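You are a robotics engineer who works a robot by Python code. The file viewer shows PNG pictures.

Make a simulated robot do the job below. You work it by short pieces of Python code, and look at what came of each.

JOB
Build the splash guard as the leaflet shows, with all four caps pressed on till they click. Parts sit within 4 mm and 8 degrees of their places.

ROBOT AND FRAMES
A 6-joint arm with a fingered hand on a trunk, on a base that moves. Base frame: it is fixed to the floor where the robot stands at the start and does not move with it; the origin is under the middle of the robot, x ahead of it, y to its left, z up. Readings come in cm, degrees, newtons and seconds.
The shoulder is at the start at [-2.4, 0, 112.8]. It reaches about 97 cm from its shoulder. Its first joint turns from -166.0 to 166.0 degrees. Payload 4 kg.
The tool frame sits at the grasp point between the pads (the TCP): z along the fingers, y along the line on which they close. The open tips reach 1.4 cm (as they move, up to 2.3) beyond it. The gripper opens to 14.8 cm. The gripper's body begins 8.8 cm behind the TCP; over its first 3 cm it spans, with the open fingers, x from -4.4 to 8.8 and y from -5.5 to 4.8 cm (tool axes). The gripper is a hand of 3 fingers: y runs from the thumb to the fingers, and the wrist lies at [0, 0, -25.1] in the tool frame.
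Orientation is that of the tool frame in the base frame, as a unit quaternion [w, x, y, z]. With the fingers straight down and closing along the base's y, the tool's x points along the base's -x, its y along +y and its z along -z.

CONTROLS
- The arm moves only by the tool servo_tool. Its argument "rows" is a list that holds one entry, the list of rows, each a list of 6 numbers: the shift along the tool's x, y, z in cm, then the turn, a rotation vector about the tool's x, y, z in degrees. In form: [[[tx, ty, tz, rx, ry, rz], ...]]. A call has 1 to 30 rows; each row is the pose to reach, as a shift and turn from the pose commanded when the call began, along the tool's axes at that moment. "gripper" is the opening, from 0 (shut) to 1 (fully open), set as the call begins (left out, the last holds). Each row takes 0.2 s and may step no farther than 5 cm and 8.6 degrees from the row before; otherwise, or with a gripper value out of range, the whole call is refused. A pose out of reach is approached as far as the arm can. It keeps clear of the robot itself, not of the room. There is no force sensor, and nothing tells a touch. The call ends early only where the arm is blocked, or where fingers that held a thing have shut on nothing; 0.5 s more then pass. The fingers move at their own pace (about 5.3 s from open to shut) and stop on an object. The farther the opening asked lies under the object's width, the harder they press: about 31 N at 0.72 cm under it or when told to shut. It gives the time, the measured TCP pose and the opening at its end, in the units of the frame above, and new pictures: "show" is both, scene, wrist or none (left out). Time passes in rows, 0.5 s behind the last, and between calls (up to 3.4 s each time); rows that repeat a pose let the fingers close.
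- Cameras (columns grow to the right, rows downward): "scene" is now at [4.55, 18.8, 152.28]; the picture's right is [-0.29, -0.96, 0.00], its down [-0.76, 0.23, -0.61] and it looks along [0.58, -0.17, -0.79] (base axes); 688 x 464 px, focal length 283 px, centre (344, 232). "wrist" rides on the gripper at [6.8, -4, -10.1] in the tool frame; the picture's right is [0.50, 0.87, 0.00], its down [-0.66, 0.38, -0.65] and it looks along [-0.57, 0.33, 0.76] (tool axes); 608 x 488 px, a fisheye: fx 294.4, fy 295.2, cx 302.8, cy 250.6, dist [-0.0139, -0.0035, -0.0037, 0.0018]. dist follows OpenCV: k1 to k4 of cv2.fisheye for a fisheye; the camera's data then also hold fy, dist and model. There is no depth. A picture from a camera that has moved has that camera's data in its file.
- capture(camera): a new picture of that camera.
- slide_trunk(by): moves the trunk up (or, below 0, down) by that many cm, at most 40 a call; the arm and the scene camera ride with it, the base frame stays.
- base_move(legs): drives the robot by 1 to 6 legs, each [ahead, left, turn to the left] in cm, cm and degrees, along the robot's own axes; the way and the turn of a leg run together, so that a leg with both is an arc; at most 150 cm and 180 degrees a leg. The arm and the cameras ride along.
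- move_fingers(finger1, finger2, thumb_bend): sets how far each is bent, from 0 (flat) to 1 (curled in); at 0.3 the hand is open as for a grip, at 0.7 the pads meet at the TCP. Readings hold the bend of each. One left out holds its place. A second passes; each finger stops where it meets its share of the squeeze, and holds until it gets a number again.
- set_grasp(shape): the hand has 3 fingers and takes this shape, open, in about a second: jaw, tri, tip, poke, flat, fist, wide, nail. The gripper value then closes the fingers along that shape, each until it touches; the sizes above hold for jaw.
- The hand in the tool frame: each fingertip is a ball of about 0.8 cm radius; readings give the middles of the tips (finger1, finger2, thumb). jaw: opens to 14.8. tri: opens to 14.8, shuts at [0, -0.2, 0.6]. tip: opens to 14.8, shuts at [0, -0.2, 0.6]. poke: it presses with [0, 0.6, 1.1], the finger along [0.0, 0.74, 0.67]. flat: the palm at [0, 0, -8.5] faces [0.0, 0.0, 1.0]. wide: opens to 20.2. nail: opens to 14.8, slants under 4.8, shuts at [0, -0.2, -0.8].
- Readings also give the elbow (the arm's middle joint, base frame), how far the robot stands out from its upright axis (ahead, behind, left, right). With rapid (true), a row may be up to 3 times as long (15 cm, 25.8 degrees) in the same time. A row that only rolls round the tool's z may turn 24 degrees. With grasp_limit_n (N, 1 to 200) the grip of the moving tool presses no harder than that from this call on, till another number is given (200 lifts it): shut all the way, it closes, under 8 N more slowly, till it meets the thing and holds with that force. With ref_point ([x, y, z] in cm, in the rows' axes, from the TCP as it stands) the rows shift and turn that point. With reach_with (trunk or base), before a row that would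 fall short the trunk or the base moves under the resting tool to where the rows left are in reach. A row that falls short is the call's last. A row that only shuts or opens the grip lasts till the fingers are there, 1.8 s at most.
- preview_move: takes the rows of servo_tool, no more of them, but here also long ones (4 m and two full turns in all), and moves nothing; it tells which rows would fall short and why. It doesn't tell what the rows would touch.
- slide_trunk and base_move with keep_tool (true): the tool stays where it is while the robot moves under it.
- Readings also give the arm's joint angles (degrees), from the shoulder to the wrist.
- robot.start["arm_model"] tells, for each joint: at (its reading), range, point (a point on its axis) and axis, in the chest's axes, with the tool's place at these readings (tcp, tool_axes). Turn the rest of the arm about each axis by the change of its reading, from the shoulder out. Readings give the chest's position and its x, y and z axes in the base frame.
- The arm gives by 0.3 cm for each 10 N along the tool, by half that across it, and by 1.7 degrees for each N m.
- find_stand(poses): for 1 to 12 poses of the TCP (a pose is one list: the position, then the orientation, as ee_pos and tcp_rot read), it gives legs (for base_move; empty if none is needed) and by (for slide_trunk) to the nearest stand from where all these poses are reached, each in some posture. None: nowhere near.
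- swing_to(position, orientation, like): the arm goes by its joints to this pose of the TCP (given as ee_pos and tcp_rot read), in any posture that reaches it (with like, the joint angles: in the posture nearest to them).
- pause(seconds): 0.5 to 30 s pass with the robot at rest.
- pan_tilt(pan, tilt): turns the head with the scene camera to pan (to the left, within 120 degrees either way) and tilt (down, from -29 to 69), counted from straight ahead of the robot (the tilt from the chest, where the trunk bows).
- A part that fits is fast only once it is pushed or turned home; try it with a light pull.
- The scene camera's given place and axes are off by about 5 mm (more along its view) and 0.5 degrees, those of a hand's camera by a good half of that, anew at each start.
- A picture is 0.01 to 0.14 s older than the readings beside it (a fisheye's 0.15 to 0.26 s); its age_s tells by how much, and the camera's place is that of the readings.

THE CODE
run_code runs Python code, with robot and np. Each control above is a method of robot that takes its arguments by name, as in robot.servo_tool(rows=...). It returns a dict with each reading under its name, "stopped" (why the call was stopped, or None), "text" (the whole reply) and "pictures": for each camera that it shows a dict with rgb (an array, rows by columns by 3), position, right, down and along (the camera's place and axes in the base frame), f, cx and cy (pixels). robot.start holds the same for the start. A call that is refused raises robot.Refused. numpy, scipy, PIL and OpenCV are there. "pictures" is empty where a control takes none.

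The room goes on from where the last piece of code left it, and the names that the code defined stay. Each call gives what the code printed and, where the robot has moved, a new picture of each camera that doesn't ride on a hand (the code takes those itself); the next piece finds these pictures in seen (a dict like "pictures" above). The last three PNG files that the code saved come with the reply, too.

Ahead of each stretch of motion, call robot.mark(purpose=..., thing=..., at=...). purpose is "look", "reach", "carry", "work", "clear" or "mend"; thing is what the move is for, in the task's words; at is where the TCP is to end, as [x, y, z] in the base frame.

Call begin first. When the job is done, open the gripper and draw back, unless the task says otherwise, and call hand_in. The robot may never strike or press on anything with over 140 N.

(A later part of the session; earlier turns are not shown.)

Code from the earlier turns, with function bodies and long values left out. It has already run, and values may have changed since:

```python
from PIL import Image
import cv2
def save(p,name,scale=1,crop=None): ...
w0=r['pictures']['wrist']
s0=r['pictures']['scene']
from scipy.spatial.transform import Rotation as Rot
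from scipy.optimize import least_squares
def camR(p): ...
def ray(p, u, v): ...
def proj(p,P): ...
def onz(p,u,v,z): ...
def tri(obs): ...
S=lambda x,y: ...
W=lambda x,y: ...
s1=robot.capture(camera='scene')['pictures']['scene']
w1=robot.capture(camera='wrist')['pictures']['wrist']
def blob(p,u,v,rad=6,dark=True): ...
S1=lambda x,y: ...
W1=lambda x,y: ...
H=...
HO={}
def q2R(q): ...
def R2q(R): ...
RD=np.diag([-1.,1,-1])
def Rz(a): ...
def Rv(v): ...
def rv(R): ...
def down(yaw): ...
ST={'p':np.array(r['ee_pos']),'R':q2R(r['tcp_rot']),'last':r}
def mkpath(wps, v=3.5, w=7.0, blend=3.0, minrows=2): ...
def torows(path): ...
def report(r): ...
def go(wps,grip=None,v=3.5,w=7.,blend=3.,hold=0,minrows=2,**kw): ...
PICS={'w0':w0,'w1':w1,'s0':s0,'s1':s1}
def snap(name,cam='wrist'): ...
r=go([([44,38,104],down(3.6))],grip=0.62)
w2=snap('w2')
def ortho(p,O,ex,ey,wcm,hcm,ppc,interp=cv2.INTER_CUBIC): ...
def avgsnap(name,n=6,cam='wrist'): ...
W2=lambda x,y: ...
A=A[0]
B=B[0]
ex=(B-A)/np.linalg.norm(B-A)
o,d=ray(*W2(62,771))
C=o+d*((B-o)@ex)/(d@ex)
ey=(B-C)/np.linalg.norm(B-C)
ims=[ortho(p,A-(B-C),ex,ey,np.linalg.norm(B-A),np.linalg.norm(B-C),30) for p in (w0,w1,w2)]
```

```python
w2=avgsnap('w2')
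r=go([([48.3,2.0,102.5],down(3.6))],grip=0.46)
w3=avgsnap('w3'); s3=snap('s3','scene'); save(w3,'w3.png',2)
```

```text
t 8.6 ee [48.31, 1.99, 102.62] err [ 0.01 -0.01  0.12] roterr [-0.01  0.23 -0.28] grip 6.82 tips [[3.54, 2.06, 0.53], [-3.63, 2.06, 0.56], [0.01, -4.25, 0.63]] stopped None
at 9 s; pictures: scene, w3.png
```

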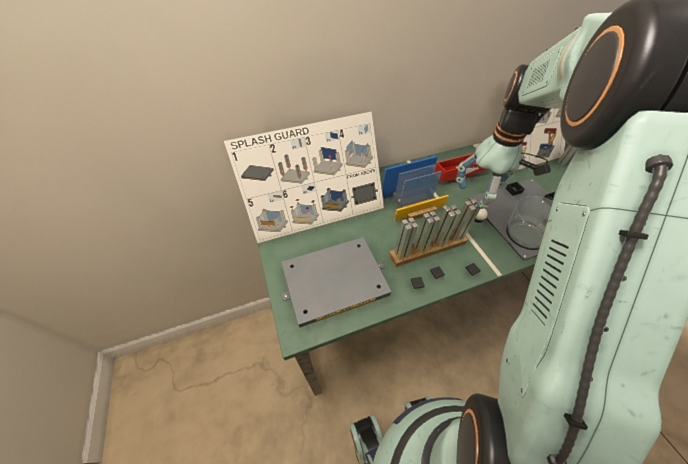

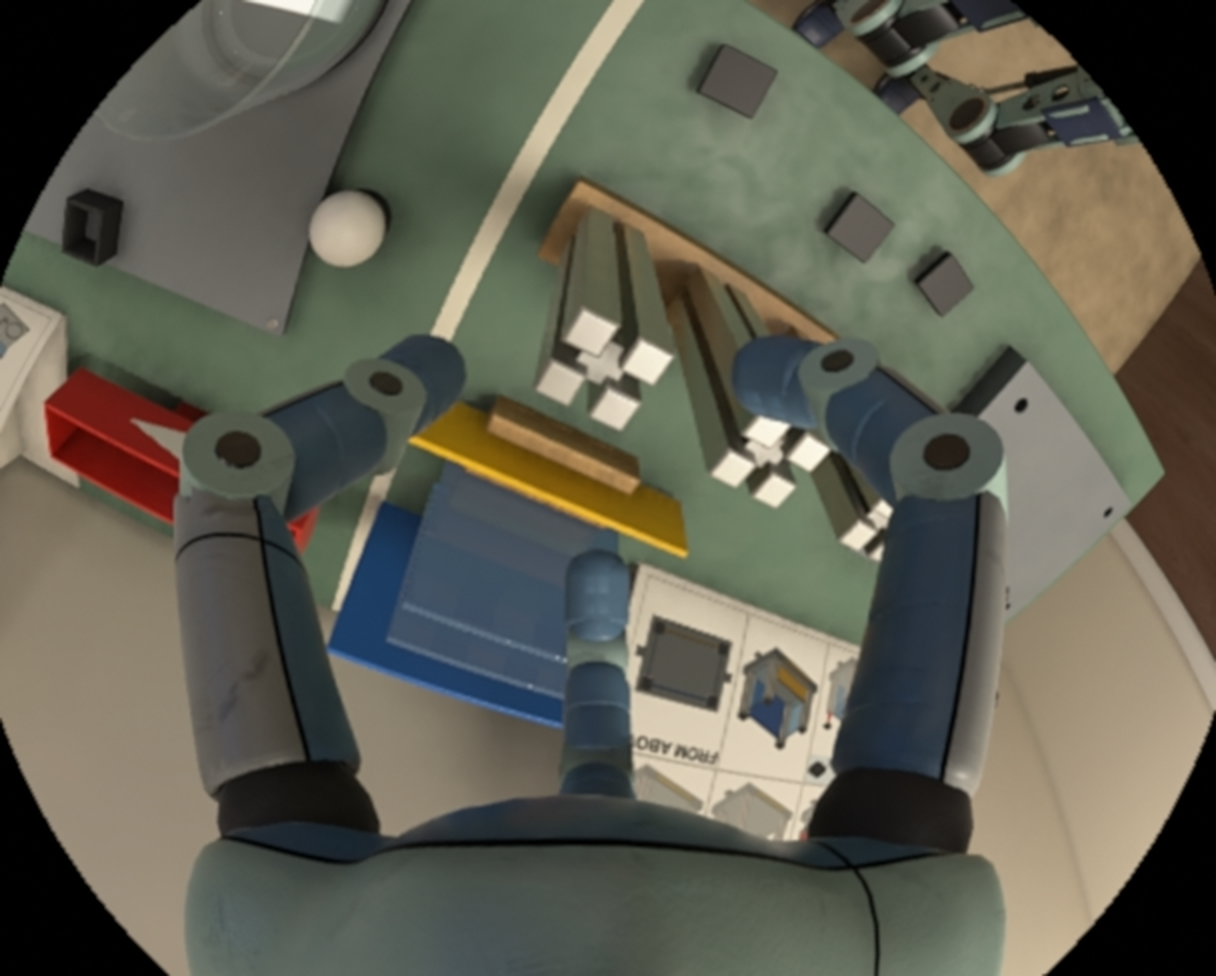

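```python
from PIL import ImageDraw
def zoom(p,box,scale,name,pts=None,lines=None,gain=1,gamma=1,grid=False):
    a=p['rgb']
    if gain!=1 or gamma!=1: a=np.clip(255*(a/255.)**gamma*gain,0,255).astype('u1')
    im=Image.fromarray(a).crop(box).resize((int((box[2]-box[0])*scale),int((box[3]-box[1])*scale)),Image.BICUBIC)
    d=ImageDraw.Draw(im); T=lambda q:((q[0]-box[0])*scale,(q[1]-box[1])*scale)
    for q in (pts if pts is not None else []):
        x,y=T(q); d.ellipse([x-2,y-2,x+2,y+2],fill=(255,0,0))
    for L in (lines or []): d.line([T(q) for q in L],fill=(255,0,0),width=1)
    if name: im.save(name)
    return im
# mount from readings
for n in ['w0','w1','w2','w3']:
    p=PICS[n]; Rt=q2R(p['rd']['tcp_rot']); print(n,np.round(Rt.T@(p['position']-p['rd']['ee_pos']),3).tolist(),np.round((Rt.T@camR(p)).T,4).tolist())
zoom(w3,(250,80,430,260),6,'a.png')
```

```text
w0 [6.88, -3.84, -10.15] [[0.5003, 0.8659, -0.0009], [-0.6543, 0.3773, -0.6553], [-0.5671, 0.3284, 0.7554]]
w1 [6.83, -3.88, -10.08] [[0.5009, 0.8656, -0.0001], [-0.6548, 0.3788, -0.654], [-0.5661, 0.3276, 0.7564]]
w2 [6.754, -4.027, -10.085] [[0.5011, 0.8654, -0.0011], [-0.6533, 0.3776, -0.6564], [-0.5676, 0.3296, 0.7545]]
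w3 [7.028, -4.061, -10.212] [[0.5017, 0.865, -0.0006], [-0.6532, 0.3785, -0.6558], [-0.5671, 0.3293, 0.755]]
at 9 s; pictures: a.png
```

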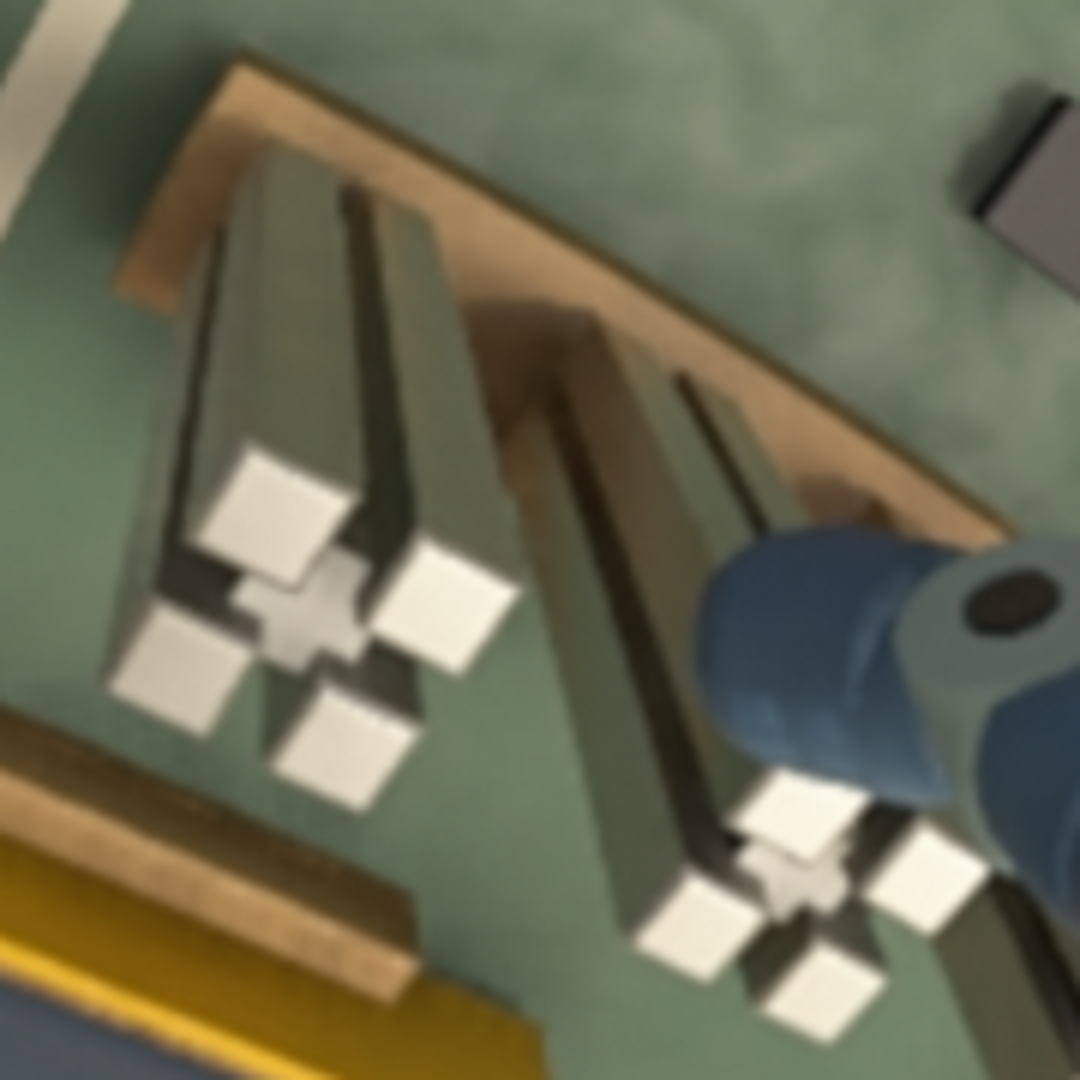

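```python
Mt0=np.array([6.85,-3.955,-10.12])
al=np.array([-0.567,0.3274,0.7558]);al/=np.linalg.norm(al); ri=np.array([.5,.866025,0]); ri-=al*(ri@al); ri/=np.linalg.norm(ri)
MR0=np.array([ri,np.cross(al,ri),al]).T
def toolcam(p,cal=np.zeros(6)):
    q=dict(p); R=MR0@Rv(cal[3:]); q['position']=Mt0+MR0@cal[:3]; q['right'],q['down'],q['along']=R.T; return q
def ballout(q,c,rad=.8,n=60):
    d=np.array(c)-q['position'];L=np.linalg.norm(d);d/=L;a=np.cross(d,[0,0,1.]);a/=np.linalg.norm(a);b=np.cross(d,a);t=np.linspace(0,2*np.pi,n)
    s=rad/L
    return proj(q,q['position']+np.sqrt(1-s*s)*d+s*(np.outer(np.cos(t),a)+np.outer(np.sin(t),b)))
def tipsr(r_,z=.6): return np.array([[r_*.866,r_*.5,z],[-r_*.866,r_*.5,z],[0,-r_,z]])
for n,nm in(('w3','a.png'),('w1','b.png')):
    p=PICS[n];q=toolcam(p);rr=p['rd']['grip_width']/2+.8
    zoom(p,(160,150,440,340) if n=='w3' else (90,120,510,370),4.4 if n=='w3' else 3,nm,lines=[ballout(q,c) for c in tipsr(rr)],gamma=.7)
```

```text
at 9 s; pictures: a.png, b.png
```

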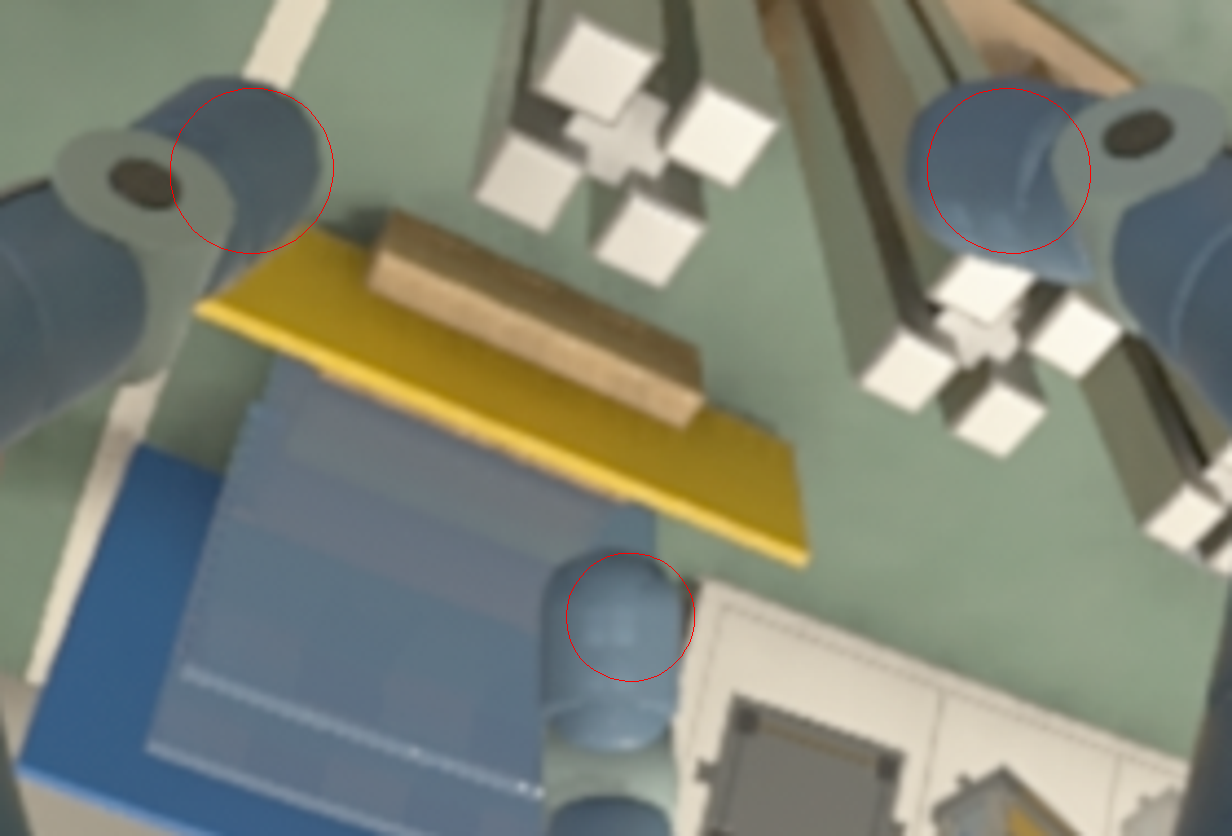

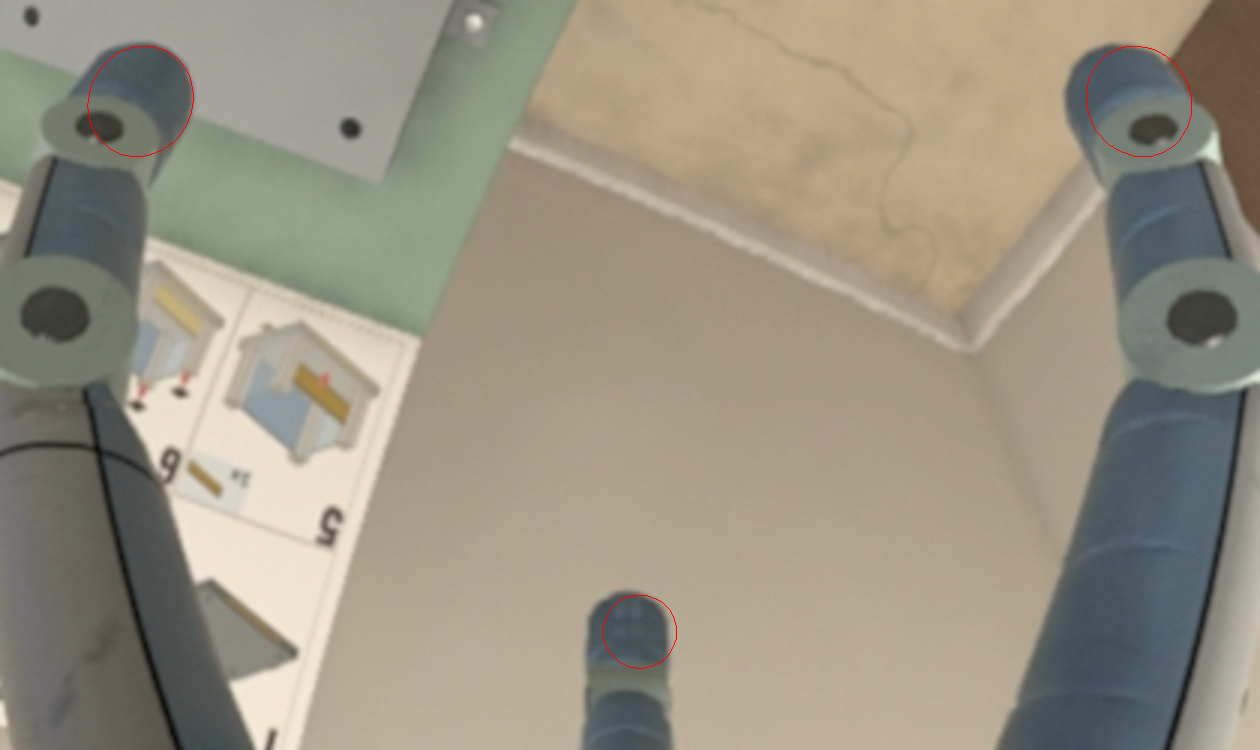

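```python
W3=lambda x,y:(w3,x/2,y/2); W2=lambda x,y:(w2,x/2,y/2)
OB=[]  # (view,point,u,v,sigma)
for n in HO:
    for vn,o in zip(['w0','w1'],HO[n][2:]): OB.append((vn,n,o[1],o[2],.2))
for vn,n,x,y,rad in [('w2','FR',523,86,8.5),('w2','FL',845,280,7.5),('w2','BL',706,453,7),('w3','FR',1021,405,6),('w3','FL',1108,513,4.2)]:
    b=blob(PICS[vn],x/2,y/2,rad); print(vn,n,np.array(b)); OB.append((vn,n,b[0],b[1],.2))
for vn,n,x,y,s in [('w2','BR',411.5,314,.5),('w0','lfR',335,473,.8),('w1','lfR',100,330,.8),('w2','lfR',199,383,.8),('w3','lfR',640,564,.8),
  ('w0','lfL',706,601,.8),('w1','lfL',460,466,.8),('w2','lfL',688,586,.8),
  ('w0','pFR',567,243,.8),('w1','pFR',222,50,.8),('w2','pFR',502,26,.8),('w3','pFR',1027,362,.8),
  ('w0','ball',114,265,.6),('w3','ball',348,228.5,.6),('w0','cap1',459,202,.7),('w3','cap1',946,284,.7),('w0','cap2',370,184,.7),('w3','cap2',861,227,.7),('w0','cap3',267,120,.7),('w3','cap3',738.5,81,.7)]:
    OB.append((vn,n,x/2,y/2,s))
TIPO=[(tipsr(6.82/2+.8),[(160+996/4.4,150+166/4.4),(160+611/4.4,150+616/4.4),(160+233/4.4,150+165/4.4)]),
      (tipsr(14.78/2+.8),[(90+1122/3,120+103/3),(90+628/3,120+630/3),(90+135/3,120+102/3)])]
def toolpose(p):
    Rc=camR(p);U,_,Vt=np.linalg.svd(Rc);Rt=U@Vt@MR0.T; pt=p['position']-Rt@Mt0
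    return pt,Rt,np.array(p['rd']['ee_pos']),q2R(p['rd']['tcp_rot'])
def meanpose(p):
    a,Ra,b,Rb=toolpose(p); return (a+b)/2,Rv(.4*rv(Rb@Ra.T))@Ra
def camat(p,pt,Rt,cal):
    q=toolcam(p,cal); R=Rt@camR(q); q['position']=pt+Rt@q['position']; q['right'],q['down'],q['along']=R.T; q['tp']=pt;q['tR']=Rt; return q
def BA(OB,verbose=True):
    views=sorted({o[0] for o in OB}); names=sorted({o[1] for o in OB})
    P0=np.array([tri([(PICS[o[0]],o[2],o[3]) for o in OB if o[1]==n])[0] for n in names])
    mp={v:meanpose(PICS[v]) for v in views}
    def unpack(x): return x[:6],dict(zip(views,x[6:6+6*len(views)].reshape(-1,6))),dict(zip(names,x[6+6*len(views):].reshape(-1,3)))
    def f(x):
        cal,dv,P=unpack(x); cs={v:camat(PICS[v],mp[v][0]+dv[v][:3],Rv(dv[v][3:])@mp[v][1],cal) for v in views}
        res=[(proj(cs[v],P[n])[0]-(u,w))/s for v,n,u,w,s in OB]
        q=toolcam(w0,cal)
        res+=[(proj(q,T)-uv).ravel()/.8 for T,uv in TIPO]
        res+=[cal/[.25,.25,.3,.3,.3,.3]]+[dv[v]/[.06,.06,.06,.05,.05,.05] for v in views]
        res+=[np.array([P[n][2]-P['FR'][2] for n in('FL','BL','BR')])/.01]
        res+=[np.array([np.linalg.norm(P[a]-P[b])-L for a,b,L in[('FR','FL',20),('BR','BL',20),('FR','BR',14),('FL','BL',14)]])/.1]
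        return np.concatenate(res)
    s=least_squares(f,np.r_[np.zeros(6+6*len(views)),P0.ravel()]); cal,dv,P=unpack(s.x)
    sd=np.sqrt(np.diag(np.linalg.inv(s.jac.T@s.jac)))
    if verbose:
        print('cal',cal,'sd',sd[:6],'chi2',2*s.cost,len(s.fun)-len(s.x))
        for v in views:
            a,Ra,b,Rb=toolpose(PICS[v]);t=mp[v][0]+dv[v][:3];print(v,dv[v],'cam-',a-t,'ee-',b-t)
        for n in names: print(n,P[n],unpack(sd)[2][n])
        print([(o[0],o[1],np.round(s.fun[2*i:2*i+2]*o[4],1).tolist()) for i,o in enumerate(OB) if np.abs(s.fun[2*i:2*i+2]).max()>1.5])
    return cal,dv,P
CAL,dv,PT=BA(OB)
for a,b in[('FR','FL'),('BR','BL'),('FR','BR'),('FL','BL')]:
    d=PT[b]-PT[a];print(a,b,np.linalg.norm(d),np.degrees(np.arctan2(d[1],d[0])))
```

```text
w2 FR [261.62  43.18  12.43]
w2 FL [422.5  140.51   9.84]
w2 BL [353.05 226.76   8.36]
w3 FR [510.62 202.86   6.69]
w3 FL [554.09 256.21   4.56]
cal [ 0.16  0.09 -0.08  0.23  0.17 -0.15] sd [0.03 0.03 0.04 0.13 0.1  0.08] chi2 26.820771472609376 52
w0 [ 0.   -0.05 -0.01 -0.03  0.    0.  ] cam- [-0.02  0.11  0.03] ee- [ 0.01 -0.01 -0.01]
w1 [-0.   -0.05  0.03 -0.02 -0.01 -0.  ] cam- [ 0.    0.08 -0.05] ee- [-0.    0.01 -0.  ]
w2 [ 0.01  0.07 -0.05  0.02  0.   -0.  ] cam- [ 0.04 -0.09  0.04] ee- [-0.07 -0.06  0.06]
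w3 [-0.01  0.02  0.03  0.03  0.01 -0.  ] cam- [-0.07 -0.07  0.02] ee- [ 0.1   0.02 -0.09]
BL [51.95 51.36 83.98] [0.1  0.07 0.07]
BR [53.29 31.34 83.98] [0.09 0.06 0.07]
FL [37.94 50.46 83.98] [0.08 0.06 0.07]
FR [39.26 30.45 83.98] [0.07 0.05 0.07]
ball [ 54.27 -10.07  83.42] [0.19 0.15 0.36]
cap1 [37.89 19.59 82.64] [0.1  0.1  0.17]
cap2 [39.25 12.82 82.74] [0.1  0.09 0.18]
cap3 [37.4   2.7  82.81] [0.1  0.08 0.2 ]
lfL [64.09 59.89 82.18] [0.27 0.19 0.3 ]
lfR [67.23 17.99 82.08] [0.16 0.1  0.18]
pFR [36.96 27.81 83.94] [0.09 0.08 0.13]
[]
FR FL 20.05362307287597 93.78556473819329
BR BL 20.059365644737923 93.83206659208801
FR BR 14.05610095261171 3.6564885267407035
FL BL 14.039808934513292 3.6797470710620552
at 9 s; pictures: none, as the robot has not moved
```

```python
from scipy.ndimage import map_coordinates, gaussian_filter1d
def cam(n,d=None):
    p=PICS[n]; a,R=meanpose(p); d=dv.get(n,np.zeros(6)) if d is None else d
    return camat(p,a+d[:3],Rv(d[3:])@R,CAL)
def topview(c,x,y,z,half,ppc,yaw=0):
    ex=Rz(yaw)@[0,-1,0];ey=Rz(yaw)@[-1,0,0]
    return ortho(c,np.array([x,y,z])-half*ex-half*ey,ex,ey,2*half,2*half,ppc)
def findedges(c,segs,rng=3.,step=2.,chan=None,thr=4,trim=.15):
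    # segs: list of (A,B,pol): pol +1 if brighter on the left normal side n=(-dy,dx), 0 any
    a=c['rgb'].astype(float); g=a.mean(2) if chan is None else (chan(a) if callable(chan) else a@np.array(chan,float))
    out=[]; ts=np.arange(-rng-1,rng+1.01,.25)
    for i,(A,B,pol) in enumerate(segs):
        A=np.array(A,float);B=np.array(B,float); L=np.linalg.norm(np.diff(proj(c,[A,B]),axis=0)); n=max(2,int(L*(1-2*trim)/step))
        for s in np.linspace(trim,1-trim,n):
            q=proj(c,[A+(B-A)*s,A+(B-A)*(s+.01)]); d=q[1]-q[0]; d/=np.linalg.norm(d); nn=np.array([-d[1],d[0]])
            pr=0
            for k in(-.7,0,.7):
                P=q[0]+k*d+ts[:,None]*nn-.5; pr=pr+map_coordinates(g,[P[:,1],P[:,0]],order=1,mode='nearest')/3
            gr=gaussian_filter1d(pr,2.5,order=1,mode='nearest')*4; sc=np.abs(gr) if pol==0 else gr*pol
            j=np.argmax(sc[4:-4])+4
            if sc[j]<thr or sc[j]<sc[j-1] or sc[j]<sc[j+1]: continue
            t=ts[j]+.25*.5*(sc[j-1]-sc[j+1])/(sc[j-1]-2*sc[j]+sc[j+1]-1e-9)
            out.append((i,s,q[0]+t*nn,nn,sc[j]))
    return out
def edgefit(fn,x0,prior=None,rngs=(5,3,1.5),sig=.35,**kw):
    # fn(x)-> list of (cam,segs[,chan])
    x=np.array(x0,float)
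    for rg in rngs:
        E=[findedges(m[0],m[1],rg,**({**kw,'chan':m[2]} if len(m)>2 else kw)) for m in fn(x)]
        E=[tuple(np.array(z) for z in zip(*e)) if e else None for e in E]
        def f(x):
            res=[]
            for m,e in zip(fn(x),E):
                if e is None: continue
                A=np.array([s[0] for s in m[1]],float)[e[0]];B=np.array([s[1] for s in m[1]],float)[e[0]]
                d=((proj(m[0],A+(B-A)*e[1][:,None])-e[2])*e[3]).sum(1)/sig; k=max(1,rg/2)
                res.append(np.sign(d)*k*np.sqrt(np.log1p((d/k)**2)))
            if prior is not None: res.append(prior(x))
            return np.concatenate(res)
        s=least_squares(f,x,diff_step=None); x=s.x
    sd=np.sqrt(np.diag(np.linalg.pinv(s.jac.T@s.jac)))
    return x,sd,np.sqrt(np.mean(s.fun**2))*sig,E
def polysegs(c,pts,bright=1):
    pts=np.array(pts,float); uv=proj(c,pts); ar=np.sum(uv[:,0]*np.roll(uv[:,1],-1)-uv[:,1]*np.roll(uv[:,0],-1))
    return [(pts[i],pts[(i+1)%len(pts)],bright*np.sign(ar)) for i in range(len(pts))]
def topsegs(c,P,R,a=1.5,g=.42,which=((1,1),(1,-1),(-1,1),(-1,-1))):
    S_=[]
    for sx,sy in which:
        S_+=polysegs(c,[np.array(P)+R@np.array([sx*u,sy*v,0]) for u,v in[(g,g),(a,g),(a,a),(g,a)]])
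    return S_
def seglines(c,segs): return [proj(c,np.linspace(s[0],s[1],12)) for s in segs]
c0,c2,c3=cam('w0'),cam('w2'),cam('w3')
P4=tri([(c0,55,160),(c3,250+312/6,80+635/6)]);P1=tri([(c0,358/2,414/2),(c2,130/2,206/2)]);print(P4,P1)
ims=[]
for P,cs in((P4[0],(c0,c3)),(P1[0],(c0,c2))):
    fn=lambda x:[(c,topsegs(c,x[:3],Rz(x[3]),x[4],x[5])) for c in cs]
    x,sd,rms,E=edgefit(fn,[*P,3.7,1.5,.42],rngs=(2.5,2,1.5));print(x,sd,rms)
    for c,sg in fn(x):
        u,v=proj(c,x[:3])[0].astype(int); ims.append(np.array(zoom(c,(u-45,v-45,u+45,v+45),5,None,lines=seglines(c,sg))))
Image.fromarray(np.vstack([np.hstack(ims[:2]),np.hstack(ims[2:])])).save('a.png')
Image.fromarray(topview(c3,48,5,98,6,80,3.75)).save('b.png')
```

```text
(array([48.18,  2.13, 97.82]), array([0.06, 0.06])) (array([47.04, 20.69, 97.66]), array([0.04, 0.04]))
[48.25  2.14 97.91  3.69  1.46  0.37] [0.01 0.01 0.02 0.16 0.   0.  ] 0.2567496559252238
[46.91 20.74 98.05  3.61  1.5   0.32] [0.02 0.02 0.02 0.26 0.01 0.01] 0.24549663549303358
at 9 s; pictures: a.png, b.png
```

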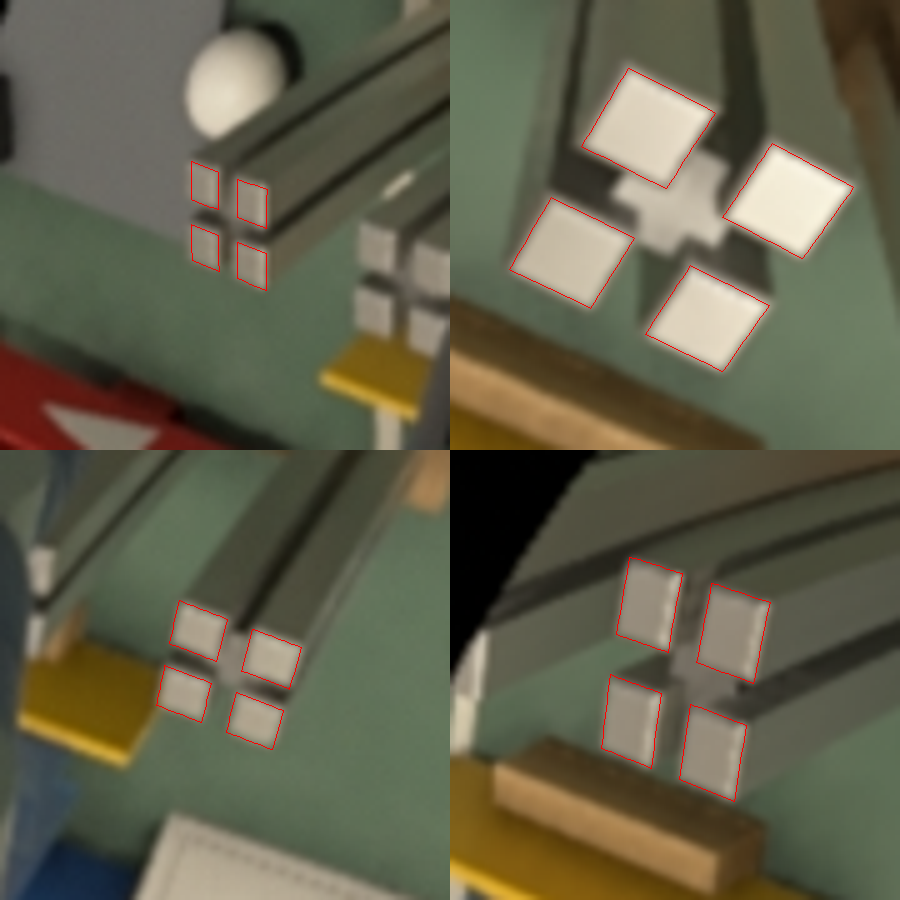

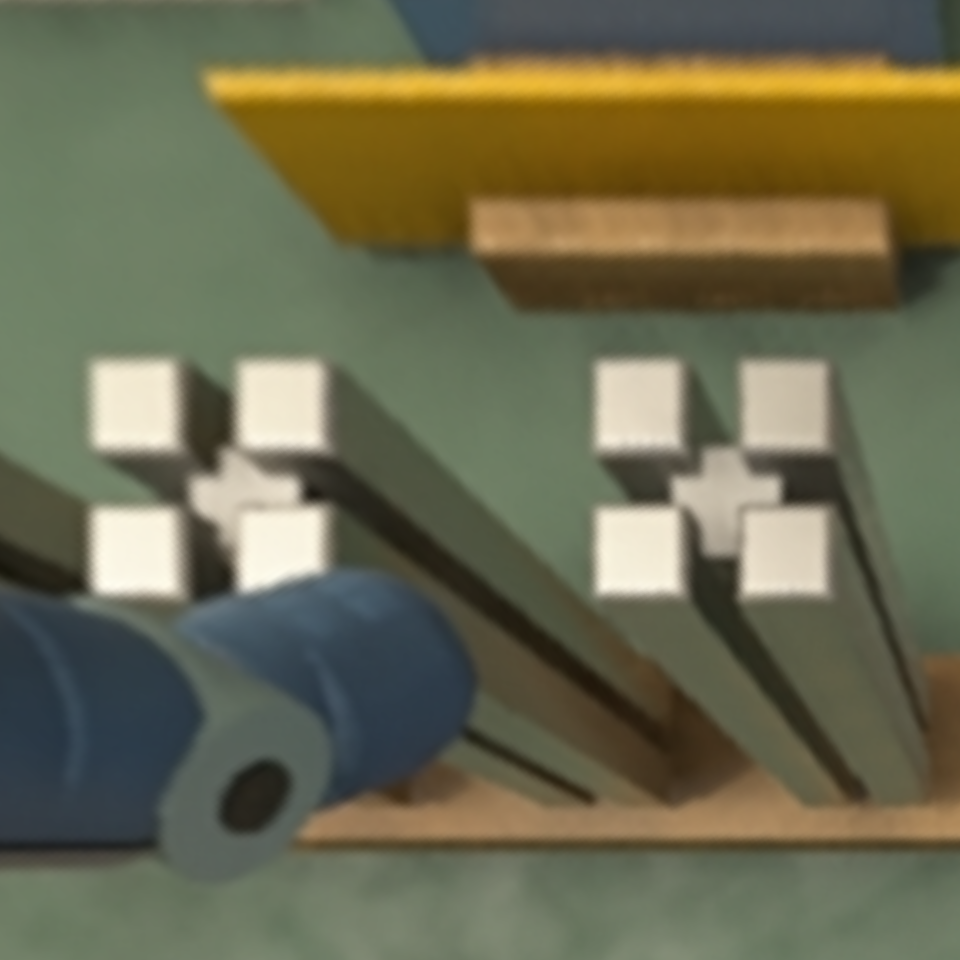

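```python
def sync(c): ST['p']=c['tp'].copy(); ST['R']=c['tR'].copy()
YAW=3.75; EX=Rz(YAW)[:,0]; EY=Rz(YAW)[:,1]; EZ=np.array([0,0,1.])
sync(c3)
G=np.array([48.25,2.14,95.0])-0.4*EY
robot.mark(purpose='reach',thing='post at the right end of the rack',at=G.tolist())
r=go([(G+[0,0,4.5],down(YAW)),(G,None)],v=2.2)
w4=avgsnap('w4',3);c4=cam('w4')
x,sd,rms,E=edgefit(lambda x:[(c,topsegs(c,x[:3],Rz(x[3]),x[4],x[5])) for c in (c4,)],[48.25,2.14,97.95,3.7,1.47,.37],prior=lambda x:np.array([(x[4]+x[5]-1.83)/.003]));print(x,sd,rms)
print('post in tool',c4['tR'].T@(x[:3]-c4['tp']))
save(w4,'a.png',2)
```

```text
t 10.0 ee [48.27, 1.68, 94.79] err [-0.01 -0.06 -0.21] roterr [-0.11 -0.23  0.15] grip 6.82 tips [[3.54, 2.06, 0.53], [-3.63, 2.06, 0.56], [0.01, -4.25, 0.63]] stopped None
[48.22  2.3  97.8   3.9   1.52  0.31] [0.02 0.01 0.02 0.1  0.   0.  ] 0.19004895355318385
post in tool [ 0.11  0.63 -3.05]
at 10 s; pictures: scene, a.png
```

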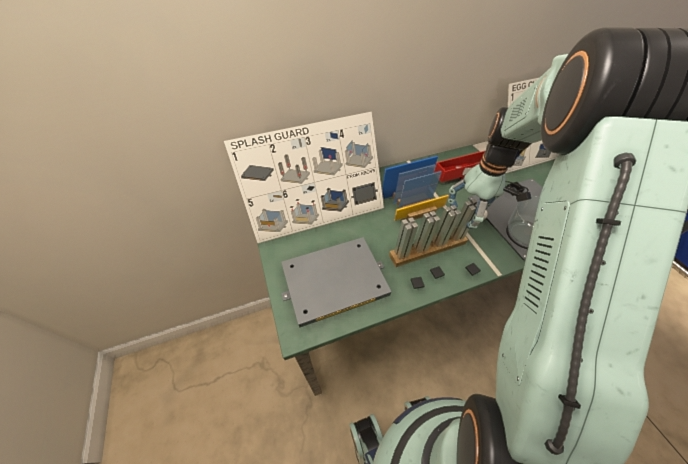

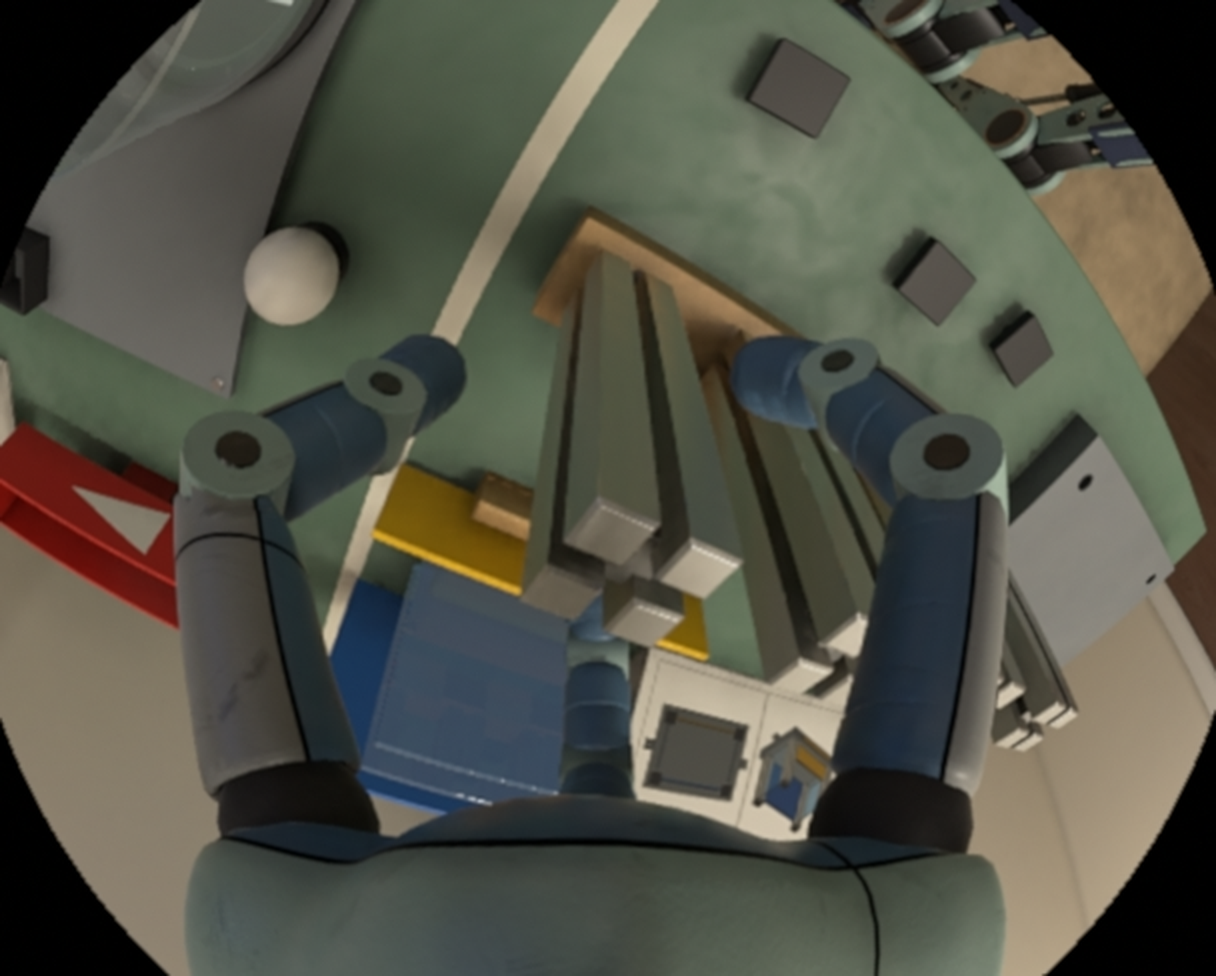

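```python
def postsegs(c,P,R,L=13.,a=1.49,g=.34,top=True,bottom=True,z0=0.):
    P=np.array(P,float); T=lambda x,y,z:P+R@np.array([x,y,z]); cl=R.T@(c['position']-P); S_=[]
    faces=[n for n in map(np.array,([1,0],[-1,0],[0,1],[0,-1])) if cl[:2]@n>a+.8]
    cs=[]
    for n in faces:
        t=np.array([-n[1],n[0]])
        q=polysegs(c,[T(*(n*a+t*g),-z0),T(*(n*a+t*g),-L),T(*(n*a-t*g),-L),T(*(n*a-t*g),-z0)],-1); S_+=[q[0],q[2]]
        cs+=[tuple(n+t),tuple(n-t)]
        if bottom:
            for s in(1,-1): S_.append((T(*(n*a+s*t*g),-L),T(*(n*a+s*t*a),-L),0))
    for k in set(cs):
        if cs.count(k)==1: S_.append((T(k[0]*a,k[1]*a,-z0),T(k[0]*a,k[1]*a,-L),0))
    if top: S_+=[(A,B,0) for A,B,_ in topsegs(c,P,R,a,g)]
    return S_
print(tri([(c3,250+275/6,80+140/6),(c4,602/2,249/2)]),tri([(c3,250+430/6,80+220/6),(c4,670/2,285/2)]),tri([(c3,250+243/6,80+62/6),(c4,589/2,215/2),(c0,207/2,211/2)]))
ims=[]
for c in(c3,c4):
    fn=lambda x:[(c,postsegs(c,x[:3],Rv([x[4],x[5],0])@Rz(x[3]),x[6],x[7],x[8]))]
    x,sd,rms,E=edgefit(fn,[48.25,2.2,97.9,3.7,0,0,13.5,1.49,.34],prior=lambda x:np.array([(x[7]+x[8]-1.83)/.002]),rngs=(4,2,1.5),thr=2,trim=.08);print(x,sd,rms,c['tp'])
    ims.append(np.array(zoom(c,(250,95,380,335),4.5,None,lines=seglines(c,fn(x)[0][1]))))
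Image.fromarray(np.hstack(ims)).save('a.png')
```

```text
(array([46.89,  0.59, 83.99]), array([0.04, 0.04])) (array([46.61,  3.44, 84.08]), array([0.05, 0.05])) (array([46.25, -0.46, 82.85]), array([0.08, 0.09, 0.03]))
[48.27  2.12 97.89  3.54 -0.83  0.81 13.14  1.49  0.34] [0.02 0.01 0.04 0.15 0.09 0.13 0.15 0.   0.  ] 0.32960313803817376 [ 48.21   1.97 102.71]
[48.24  2.32 97.78  3.81 -0.18 -0.2  14.11  1.53  0.3 ] [0.01 0.01 0.01 0.06 0.04 0.05 0.06 0.   0.  ] 0.1924162351666589 [48.38  1.67 94.76]
at 10 s; pictures: a.png
```

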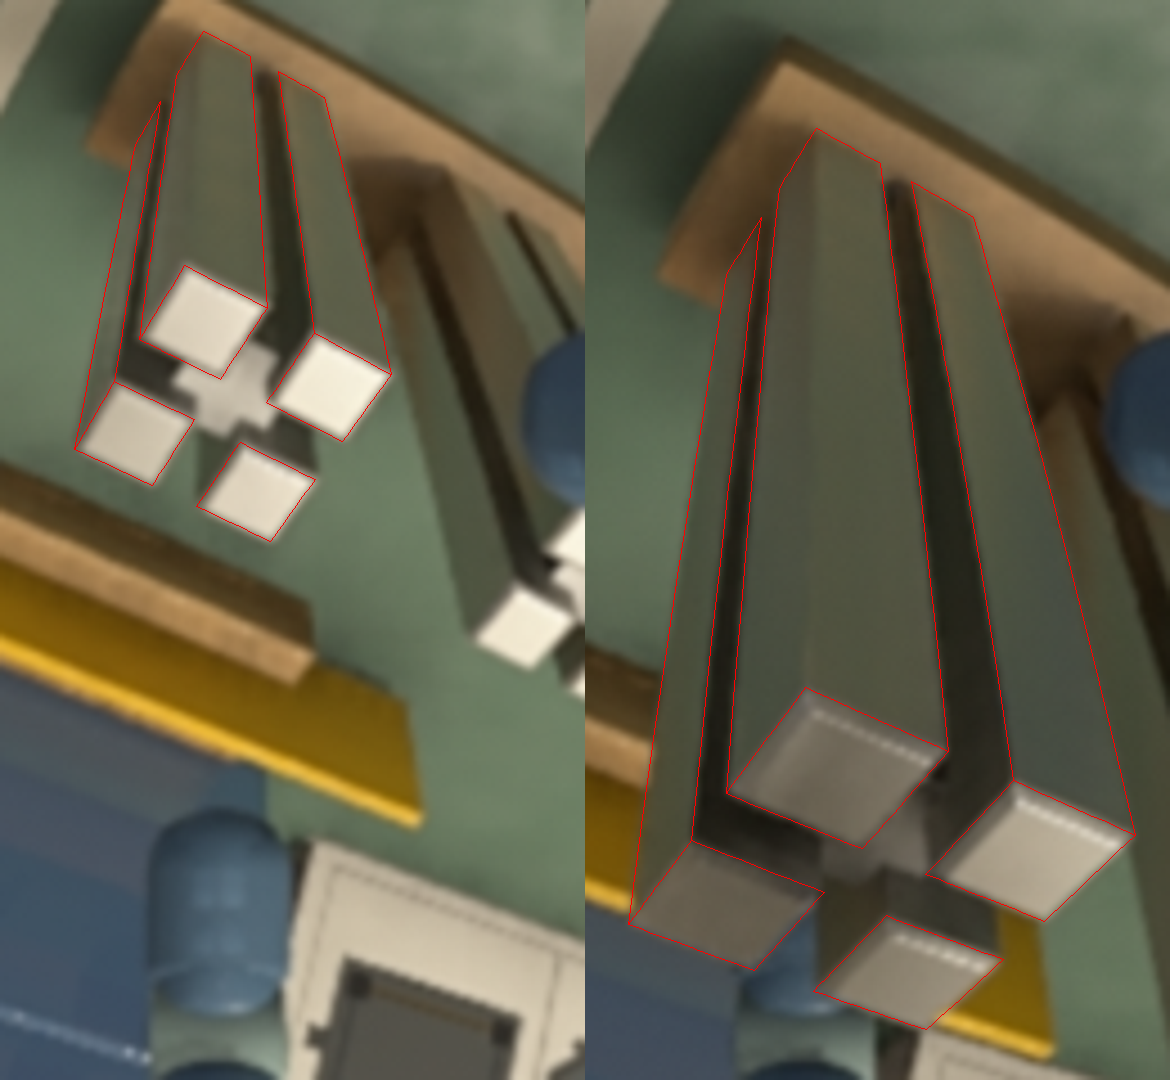

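```python
r=go([(ST['p']-0.2*EX+0.12*EY,None)],grip=0.0,hold=7)
print(r['bend'])
def fitpost(c,P,yaw=YAW,L=13.9,tilt=(0,0),show='a.png',rngs=(6,3,1.5),**kw):
    fn=lambda x:[(c,postsegs(c,x[:3],Rv([x[4],x[5],0])@Rz(x[3]),x[6],1.5,x[7],**kw))]
    x,sd,rms,E=edgefit(fn,[*P,yaw,*tilt,L,.295],prior=lambda x:np.array([(x[6]-L)/.1,(x[7]-.295)/.005]),rngs=rngs,thr=2,trim=.08)
    R=Rv([x[4],x[5],0])@Rz(x[3]); pin=x[:3]-R[:,2]*(L+1.8)
    print('post',x,'rms %.2f n %d'%(rms,len(E[0][0])),'pin',pin,'top in tool',c['tR'].T@(x[:3]-c['tp']),'pin in tool',c['tR'].T@(pin-c['tp']))
    if show:
        uv=np.vstack(seglines(c,fn(x)[0][1])); lo=np.maximum(uv.min(0)-25,0).astype(int);hi=(uv.max(0)+25).astype(int)
        zoom(c,(*lo,*hi),min(8,900/(hi-lo).max()),show,lines=seglines(c,fn(x)[0][1]))
    return x[:3],R,pin
w5=avgsnap('w5',3);c5=cam('w5')
Pp,Rp,pin=fitpost(c5,[48.13,2.15,97.9])
save(w5,'b.png',2)
```

```text
t 12.3 ee [48.2, 1.78, 94.73] err [ 0.13 -0.07 -0.27] roterr [-0.1  -0.35  0.15] grip 2.51 tips [[1.88, 0.71, 0.37], [-1.86, 0.83, 0.41], [0.05, -1.14, 0.25]] stopped None
[0.64, 0.64, 0.66]
post [48.26  2.52 97.67  4.48 -1.46 -0.16 13.54  0.29] rms 0.29 n 366 pin [48.3   2.12 81.97] top in tool [-0.1   0.7  -2.85] pin in tool [-0.04  0.33 12.85]
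at 12 s; pictures: scene, a.png, b.png
```

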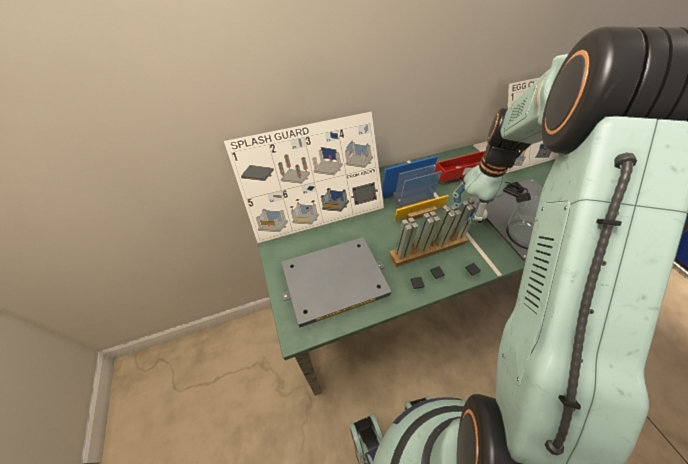

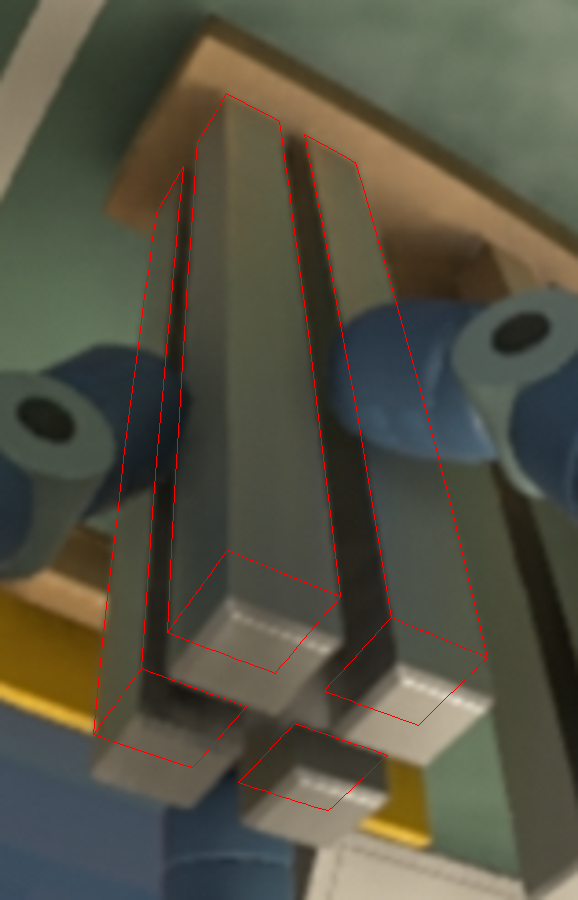

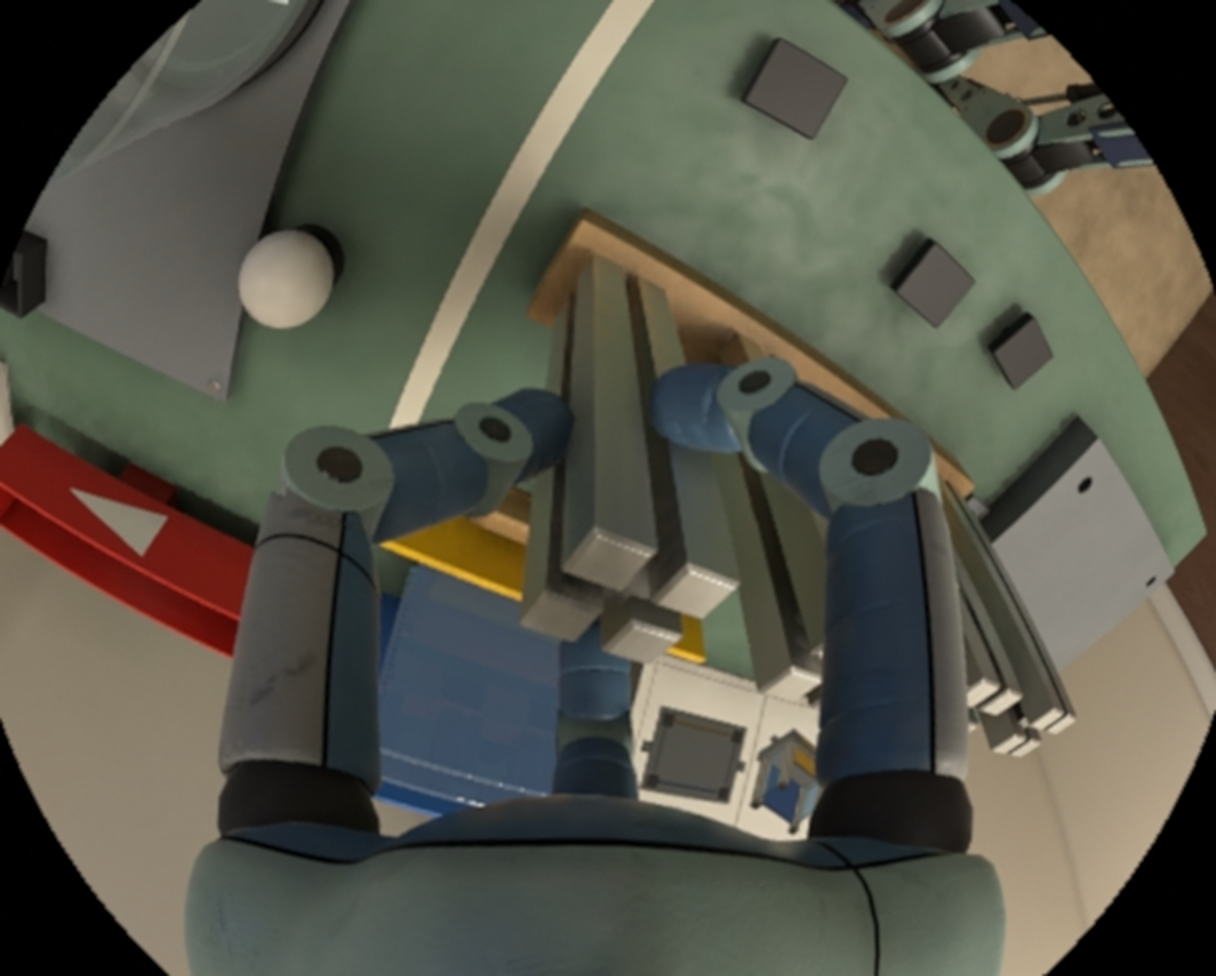

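```python
def fitpost(c,P,yaw=YAW,L=13.9,tilt=(0,0),show='a.png',rngs=(5,2.5,1.5),dzs=(0,.35,-.35),**kw):
    fn=lambda x:[(c,postsegs(c,x[:3],Rv([x[4],x[5],0])@Rz(x[3]),x[6],1.5,x[7],**kw))]
    best=None
    for dz in dzs:
        x,sd,rms,E=edgefit(fn,[*(np.array(P)+[0,0,dz]),yaw,*tilt,L,.295],prior=lambda x:np.array([(x[6]-L)/.1,(x[7]-.295)/.005]),rngs=rngs,thr=2,trim=.08)
        sc=sum(min(e[4],12) for e in findedges(c,fn(x)[0][1],.75,thr=2,trim=.08))
        if best is None or sc>best[0]: best=(sc,x,rms,E)
    sc,x,rms,E=best
    R=Rv([x[4],x[5],0])@Rz(x[3]); pin=x[:3]-R[:,2]*(L+1.8)
    print('post',x,'rms %.2f n %d'%(rms,len(E[0][0])),'pin',pin,'top in tool',c['tR'].T@(x[:3]-c['tp']),'pin in tool',c['tR'].T@(pin-c['tp']))
    if show:
        uv=np.vstack(seglines(c,fn(x)[0][1])); lo=np.maximum(uv.min(0)-25,0).astype(int);hi=(uv.max(0)+25).astype(int)
        zoom(c,(*lo,*hi),min(8,800/(hi-lo).max()),show,lines=seglines(c,fn(x)[0][1]))
    return x[:3],R,pin
Pp,Rp,pin=fitpost(c5,[48.2,2.3,98.1],show=None)
INH=c5['tR'].T@(Pp-c5['tp'])
PC=np.mean([PT[n] for n in('FR','FL','BL','BR')],0); print(PC)
HOLE={n:PC+sx*7*EX+sy*10*EY for n,sx,sy in[('FR',-1,-1),('FL',-1,1),('BL',1,1),('BR',1,-1)]}
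T=HOLE['BL']-0.5*EY; T[2]=98.3
robot.mark(purpose='carry',thing='post to the back left hole',at=[T[0],T[1],94.5])
p0=ST['p'].copy()
r=go([(p0+[0,0,3.5],None)],v=1.2)
r=go([(p0+[0,0,5.8],None),(p0+5.8*EX+[0,0,5.8],None),(p0+5.8*EX+25*EY+[0,0,5.8],None),(T+[0,0,1.5],None),(T,None)],v=3,blend=1.6)
w6=avgsnap('w6',3);c6=cam('w6')
Pp,Rp,pin=fitpost(c6,c6['tp']+c6['tR']@INH)
save(w6,'b.png',2)
```

```text
post [48.28  2.54 98.22  4.37 -1.58  0.09 13.91  0.3 ] rms 0.22 n 507 pin [48.25  2.11 82.53] top in tool [-0.12  0.72 -3.41] pin in tool [ 0.    0.32 12.29]
[45.61 40.9  83.98]
t 13.6 ee [48.06, 1.74, 98.39] err [-0.01 -0.11 -0.11] roterr [-0.1  -0.35  0.03] grip 2.41 tips [[1.9, 0.76, 0.31], [-1.91, 0.89, 0.52], [-0.02, -1.04, 0.24]] stopped None
t 18.3 ee [51.9, 50.8, 98.15] err [-0.08 -0.04 -0.15] roterr [-0.22 -0.35  0.15] grip 2.35 tips [[1.85, 0.92, 0.43], [-1.91, 0.89, 0.52], [-0.07, -0.96, 0.28]] stopped None
post [ 51.96  52.03 101.58   2.98  -2.49   0.03  14.     0.29] rms 0.21 n 468 pin [51.95 51.34 85.9 ] top in tool [-0.19  1.2  -3.46] pin in tool [-0.08  0.58 12.23]
at 18 s; pictures: scene, a.png, b.png
```

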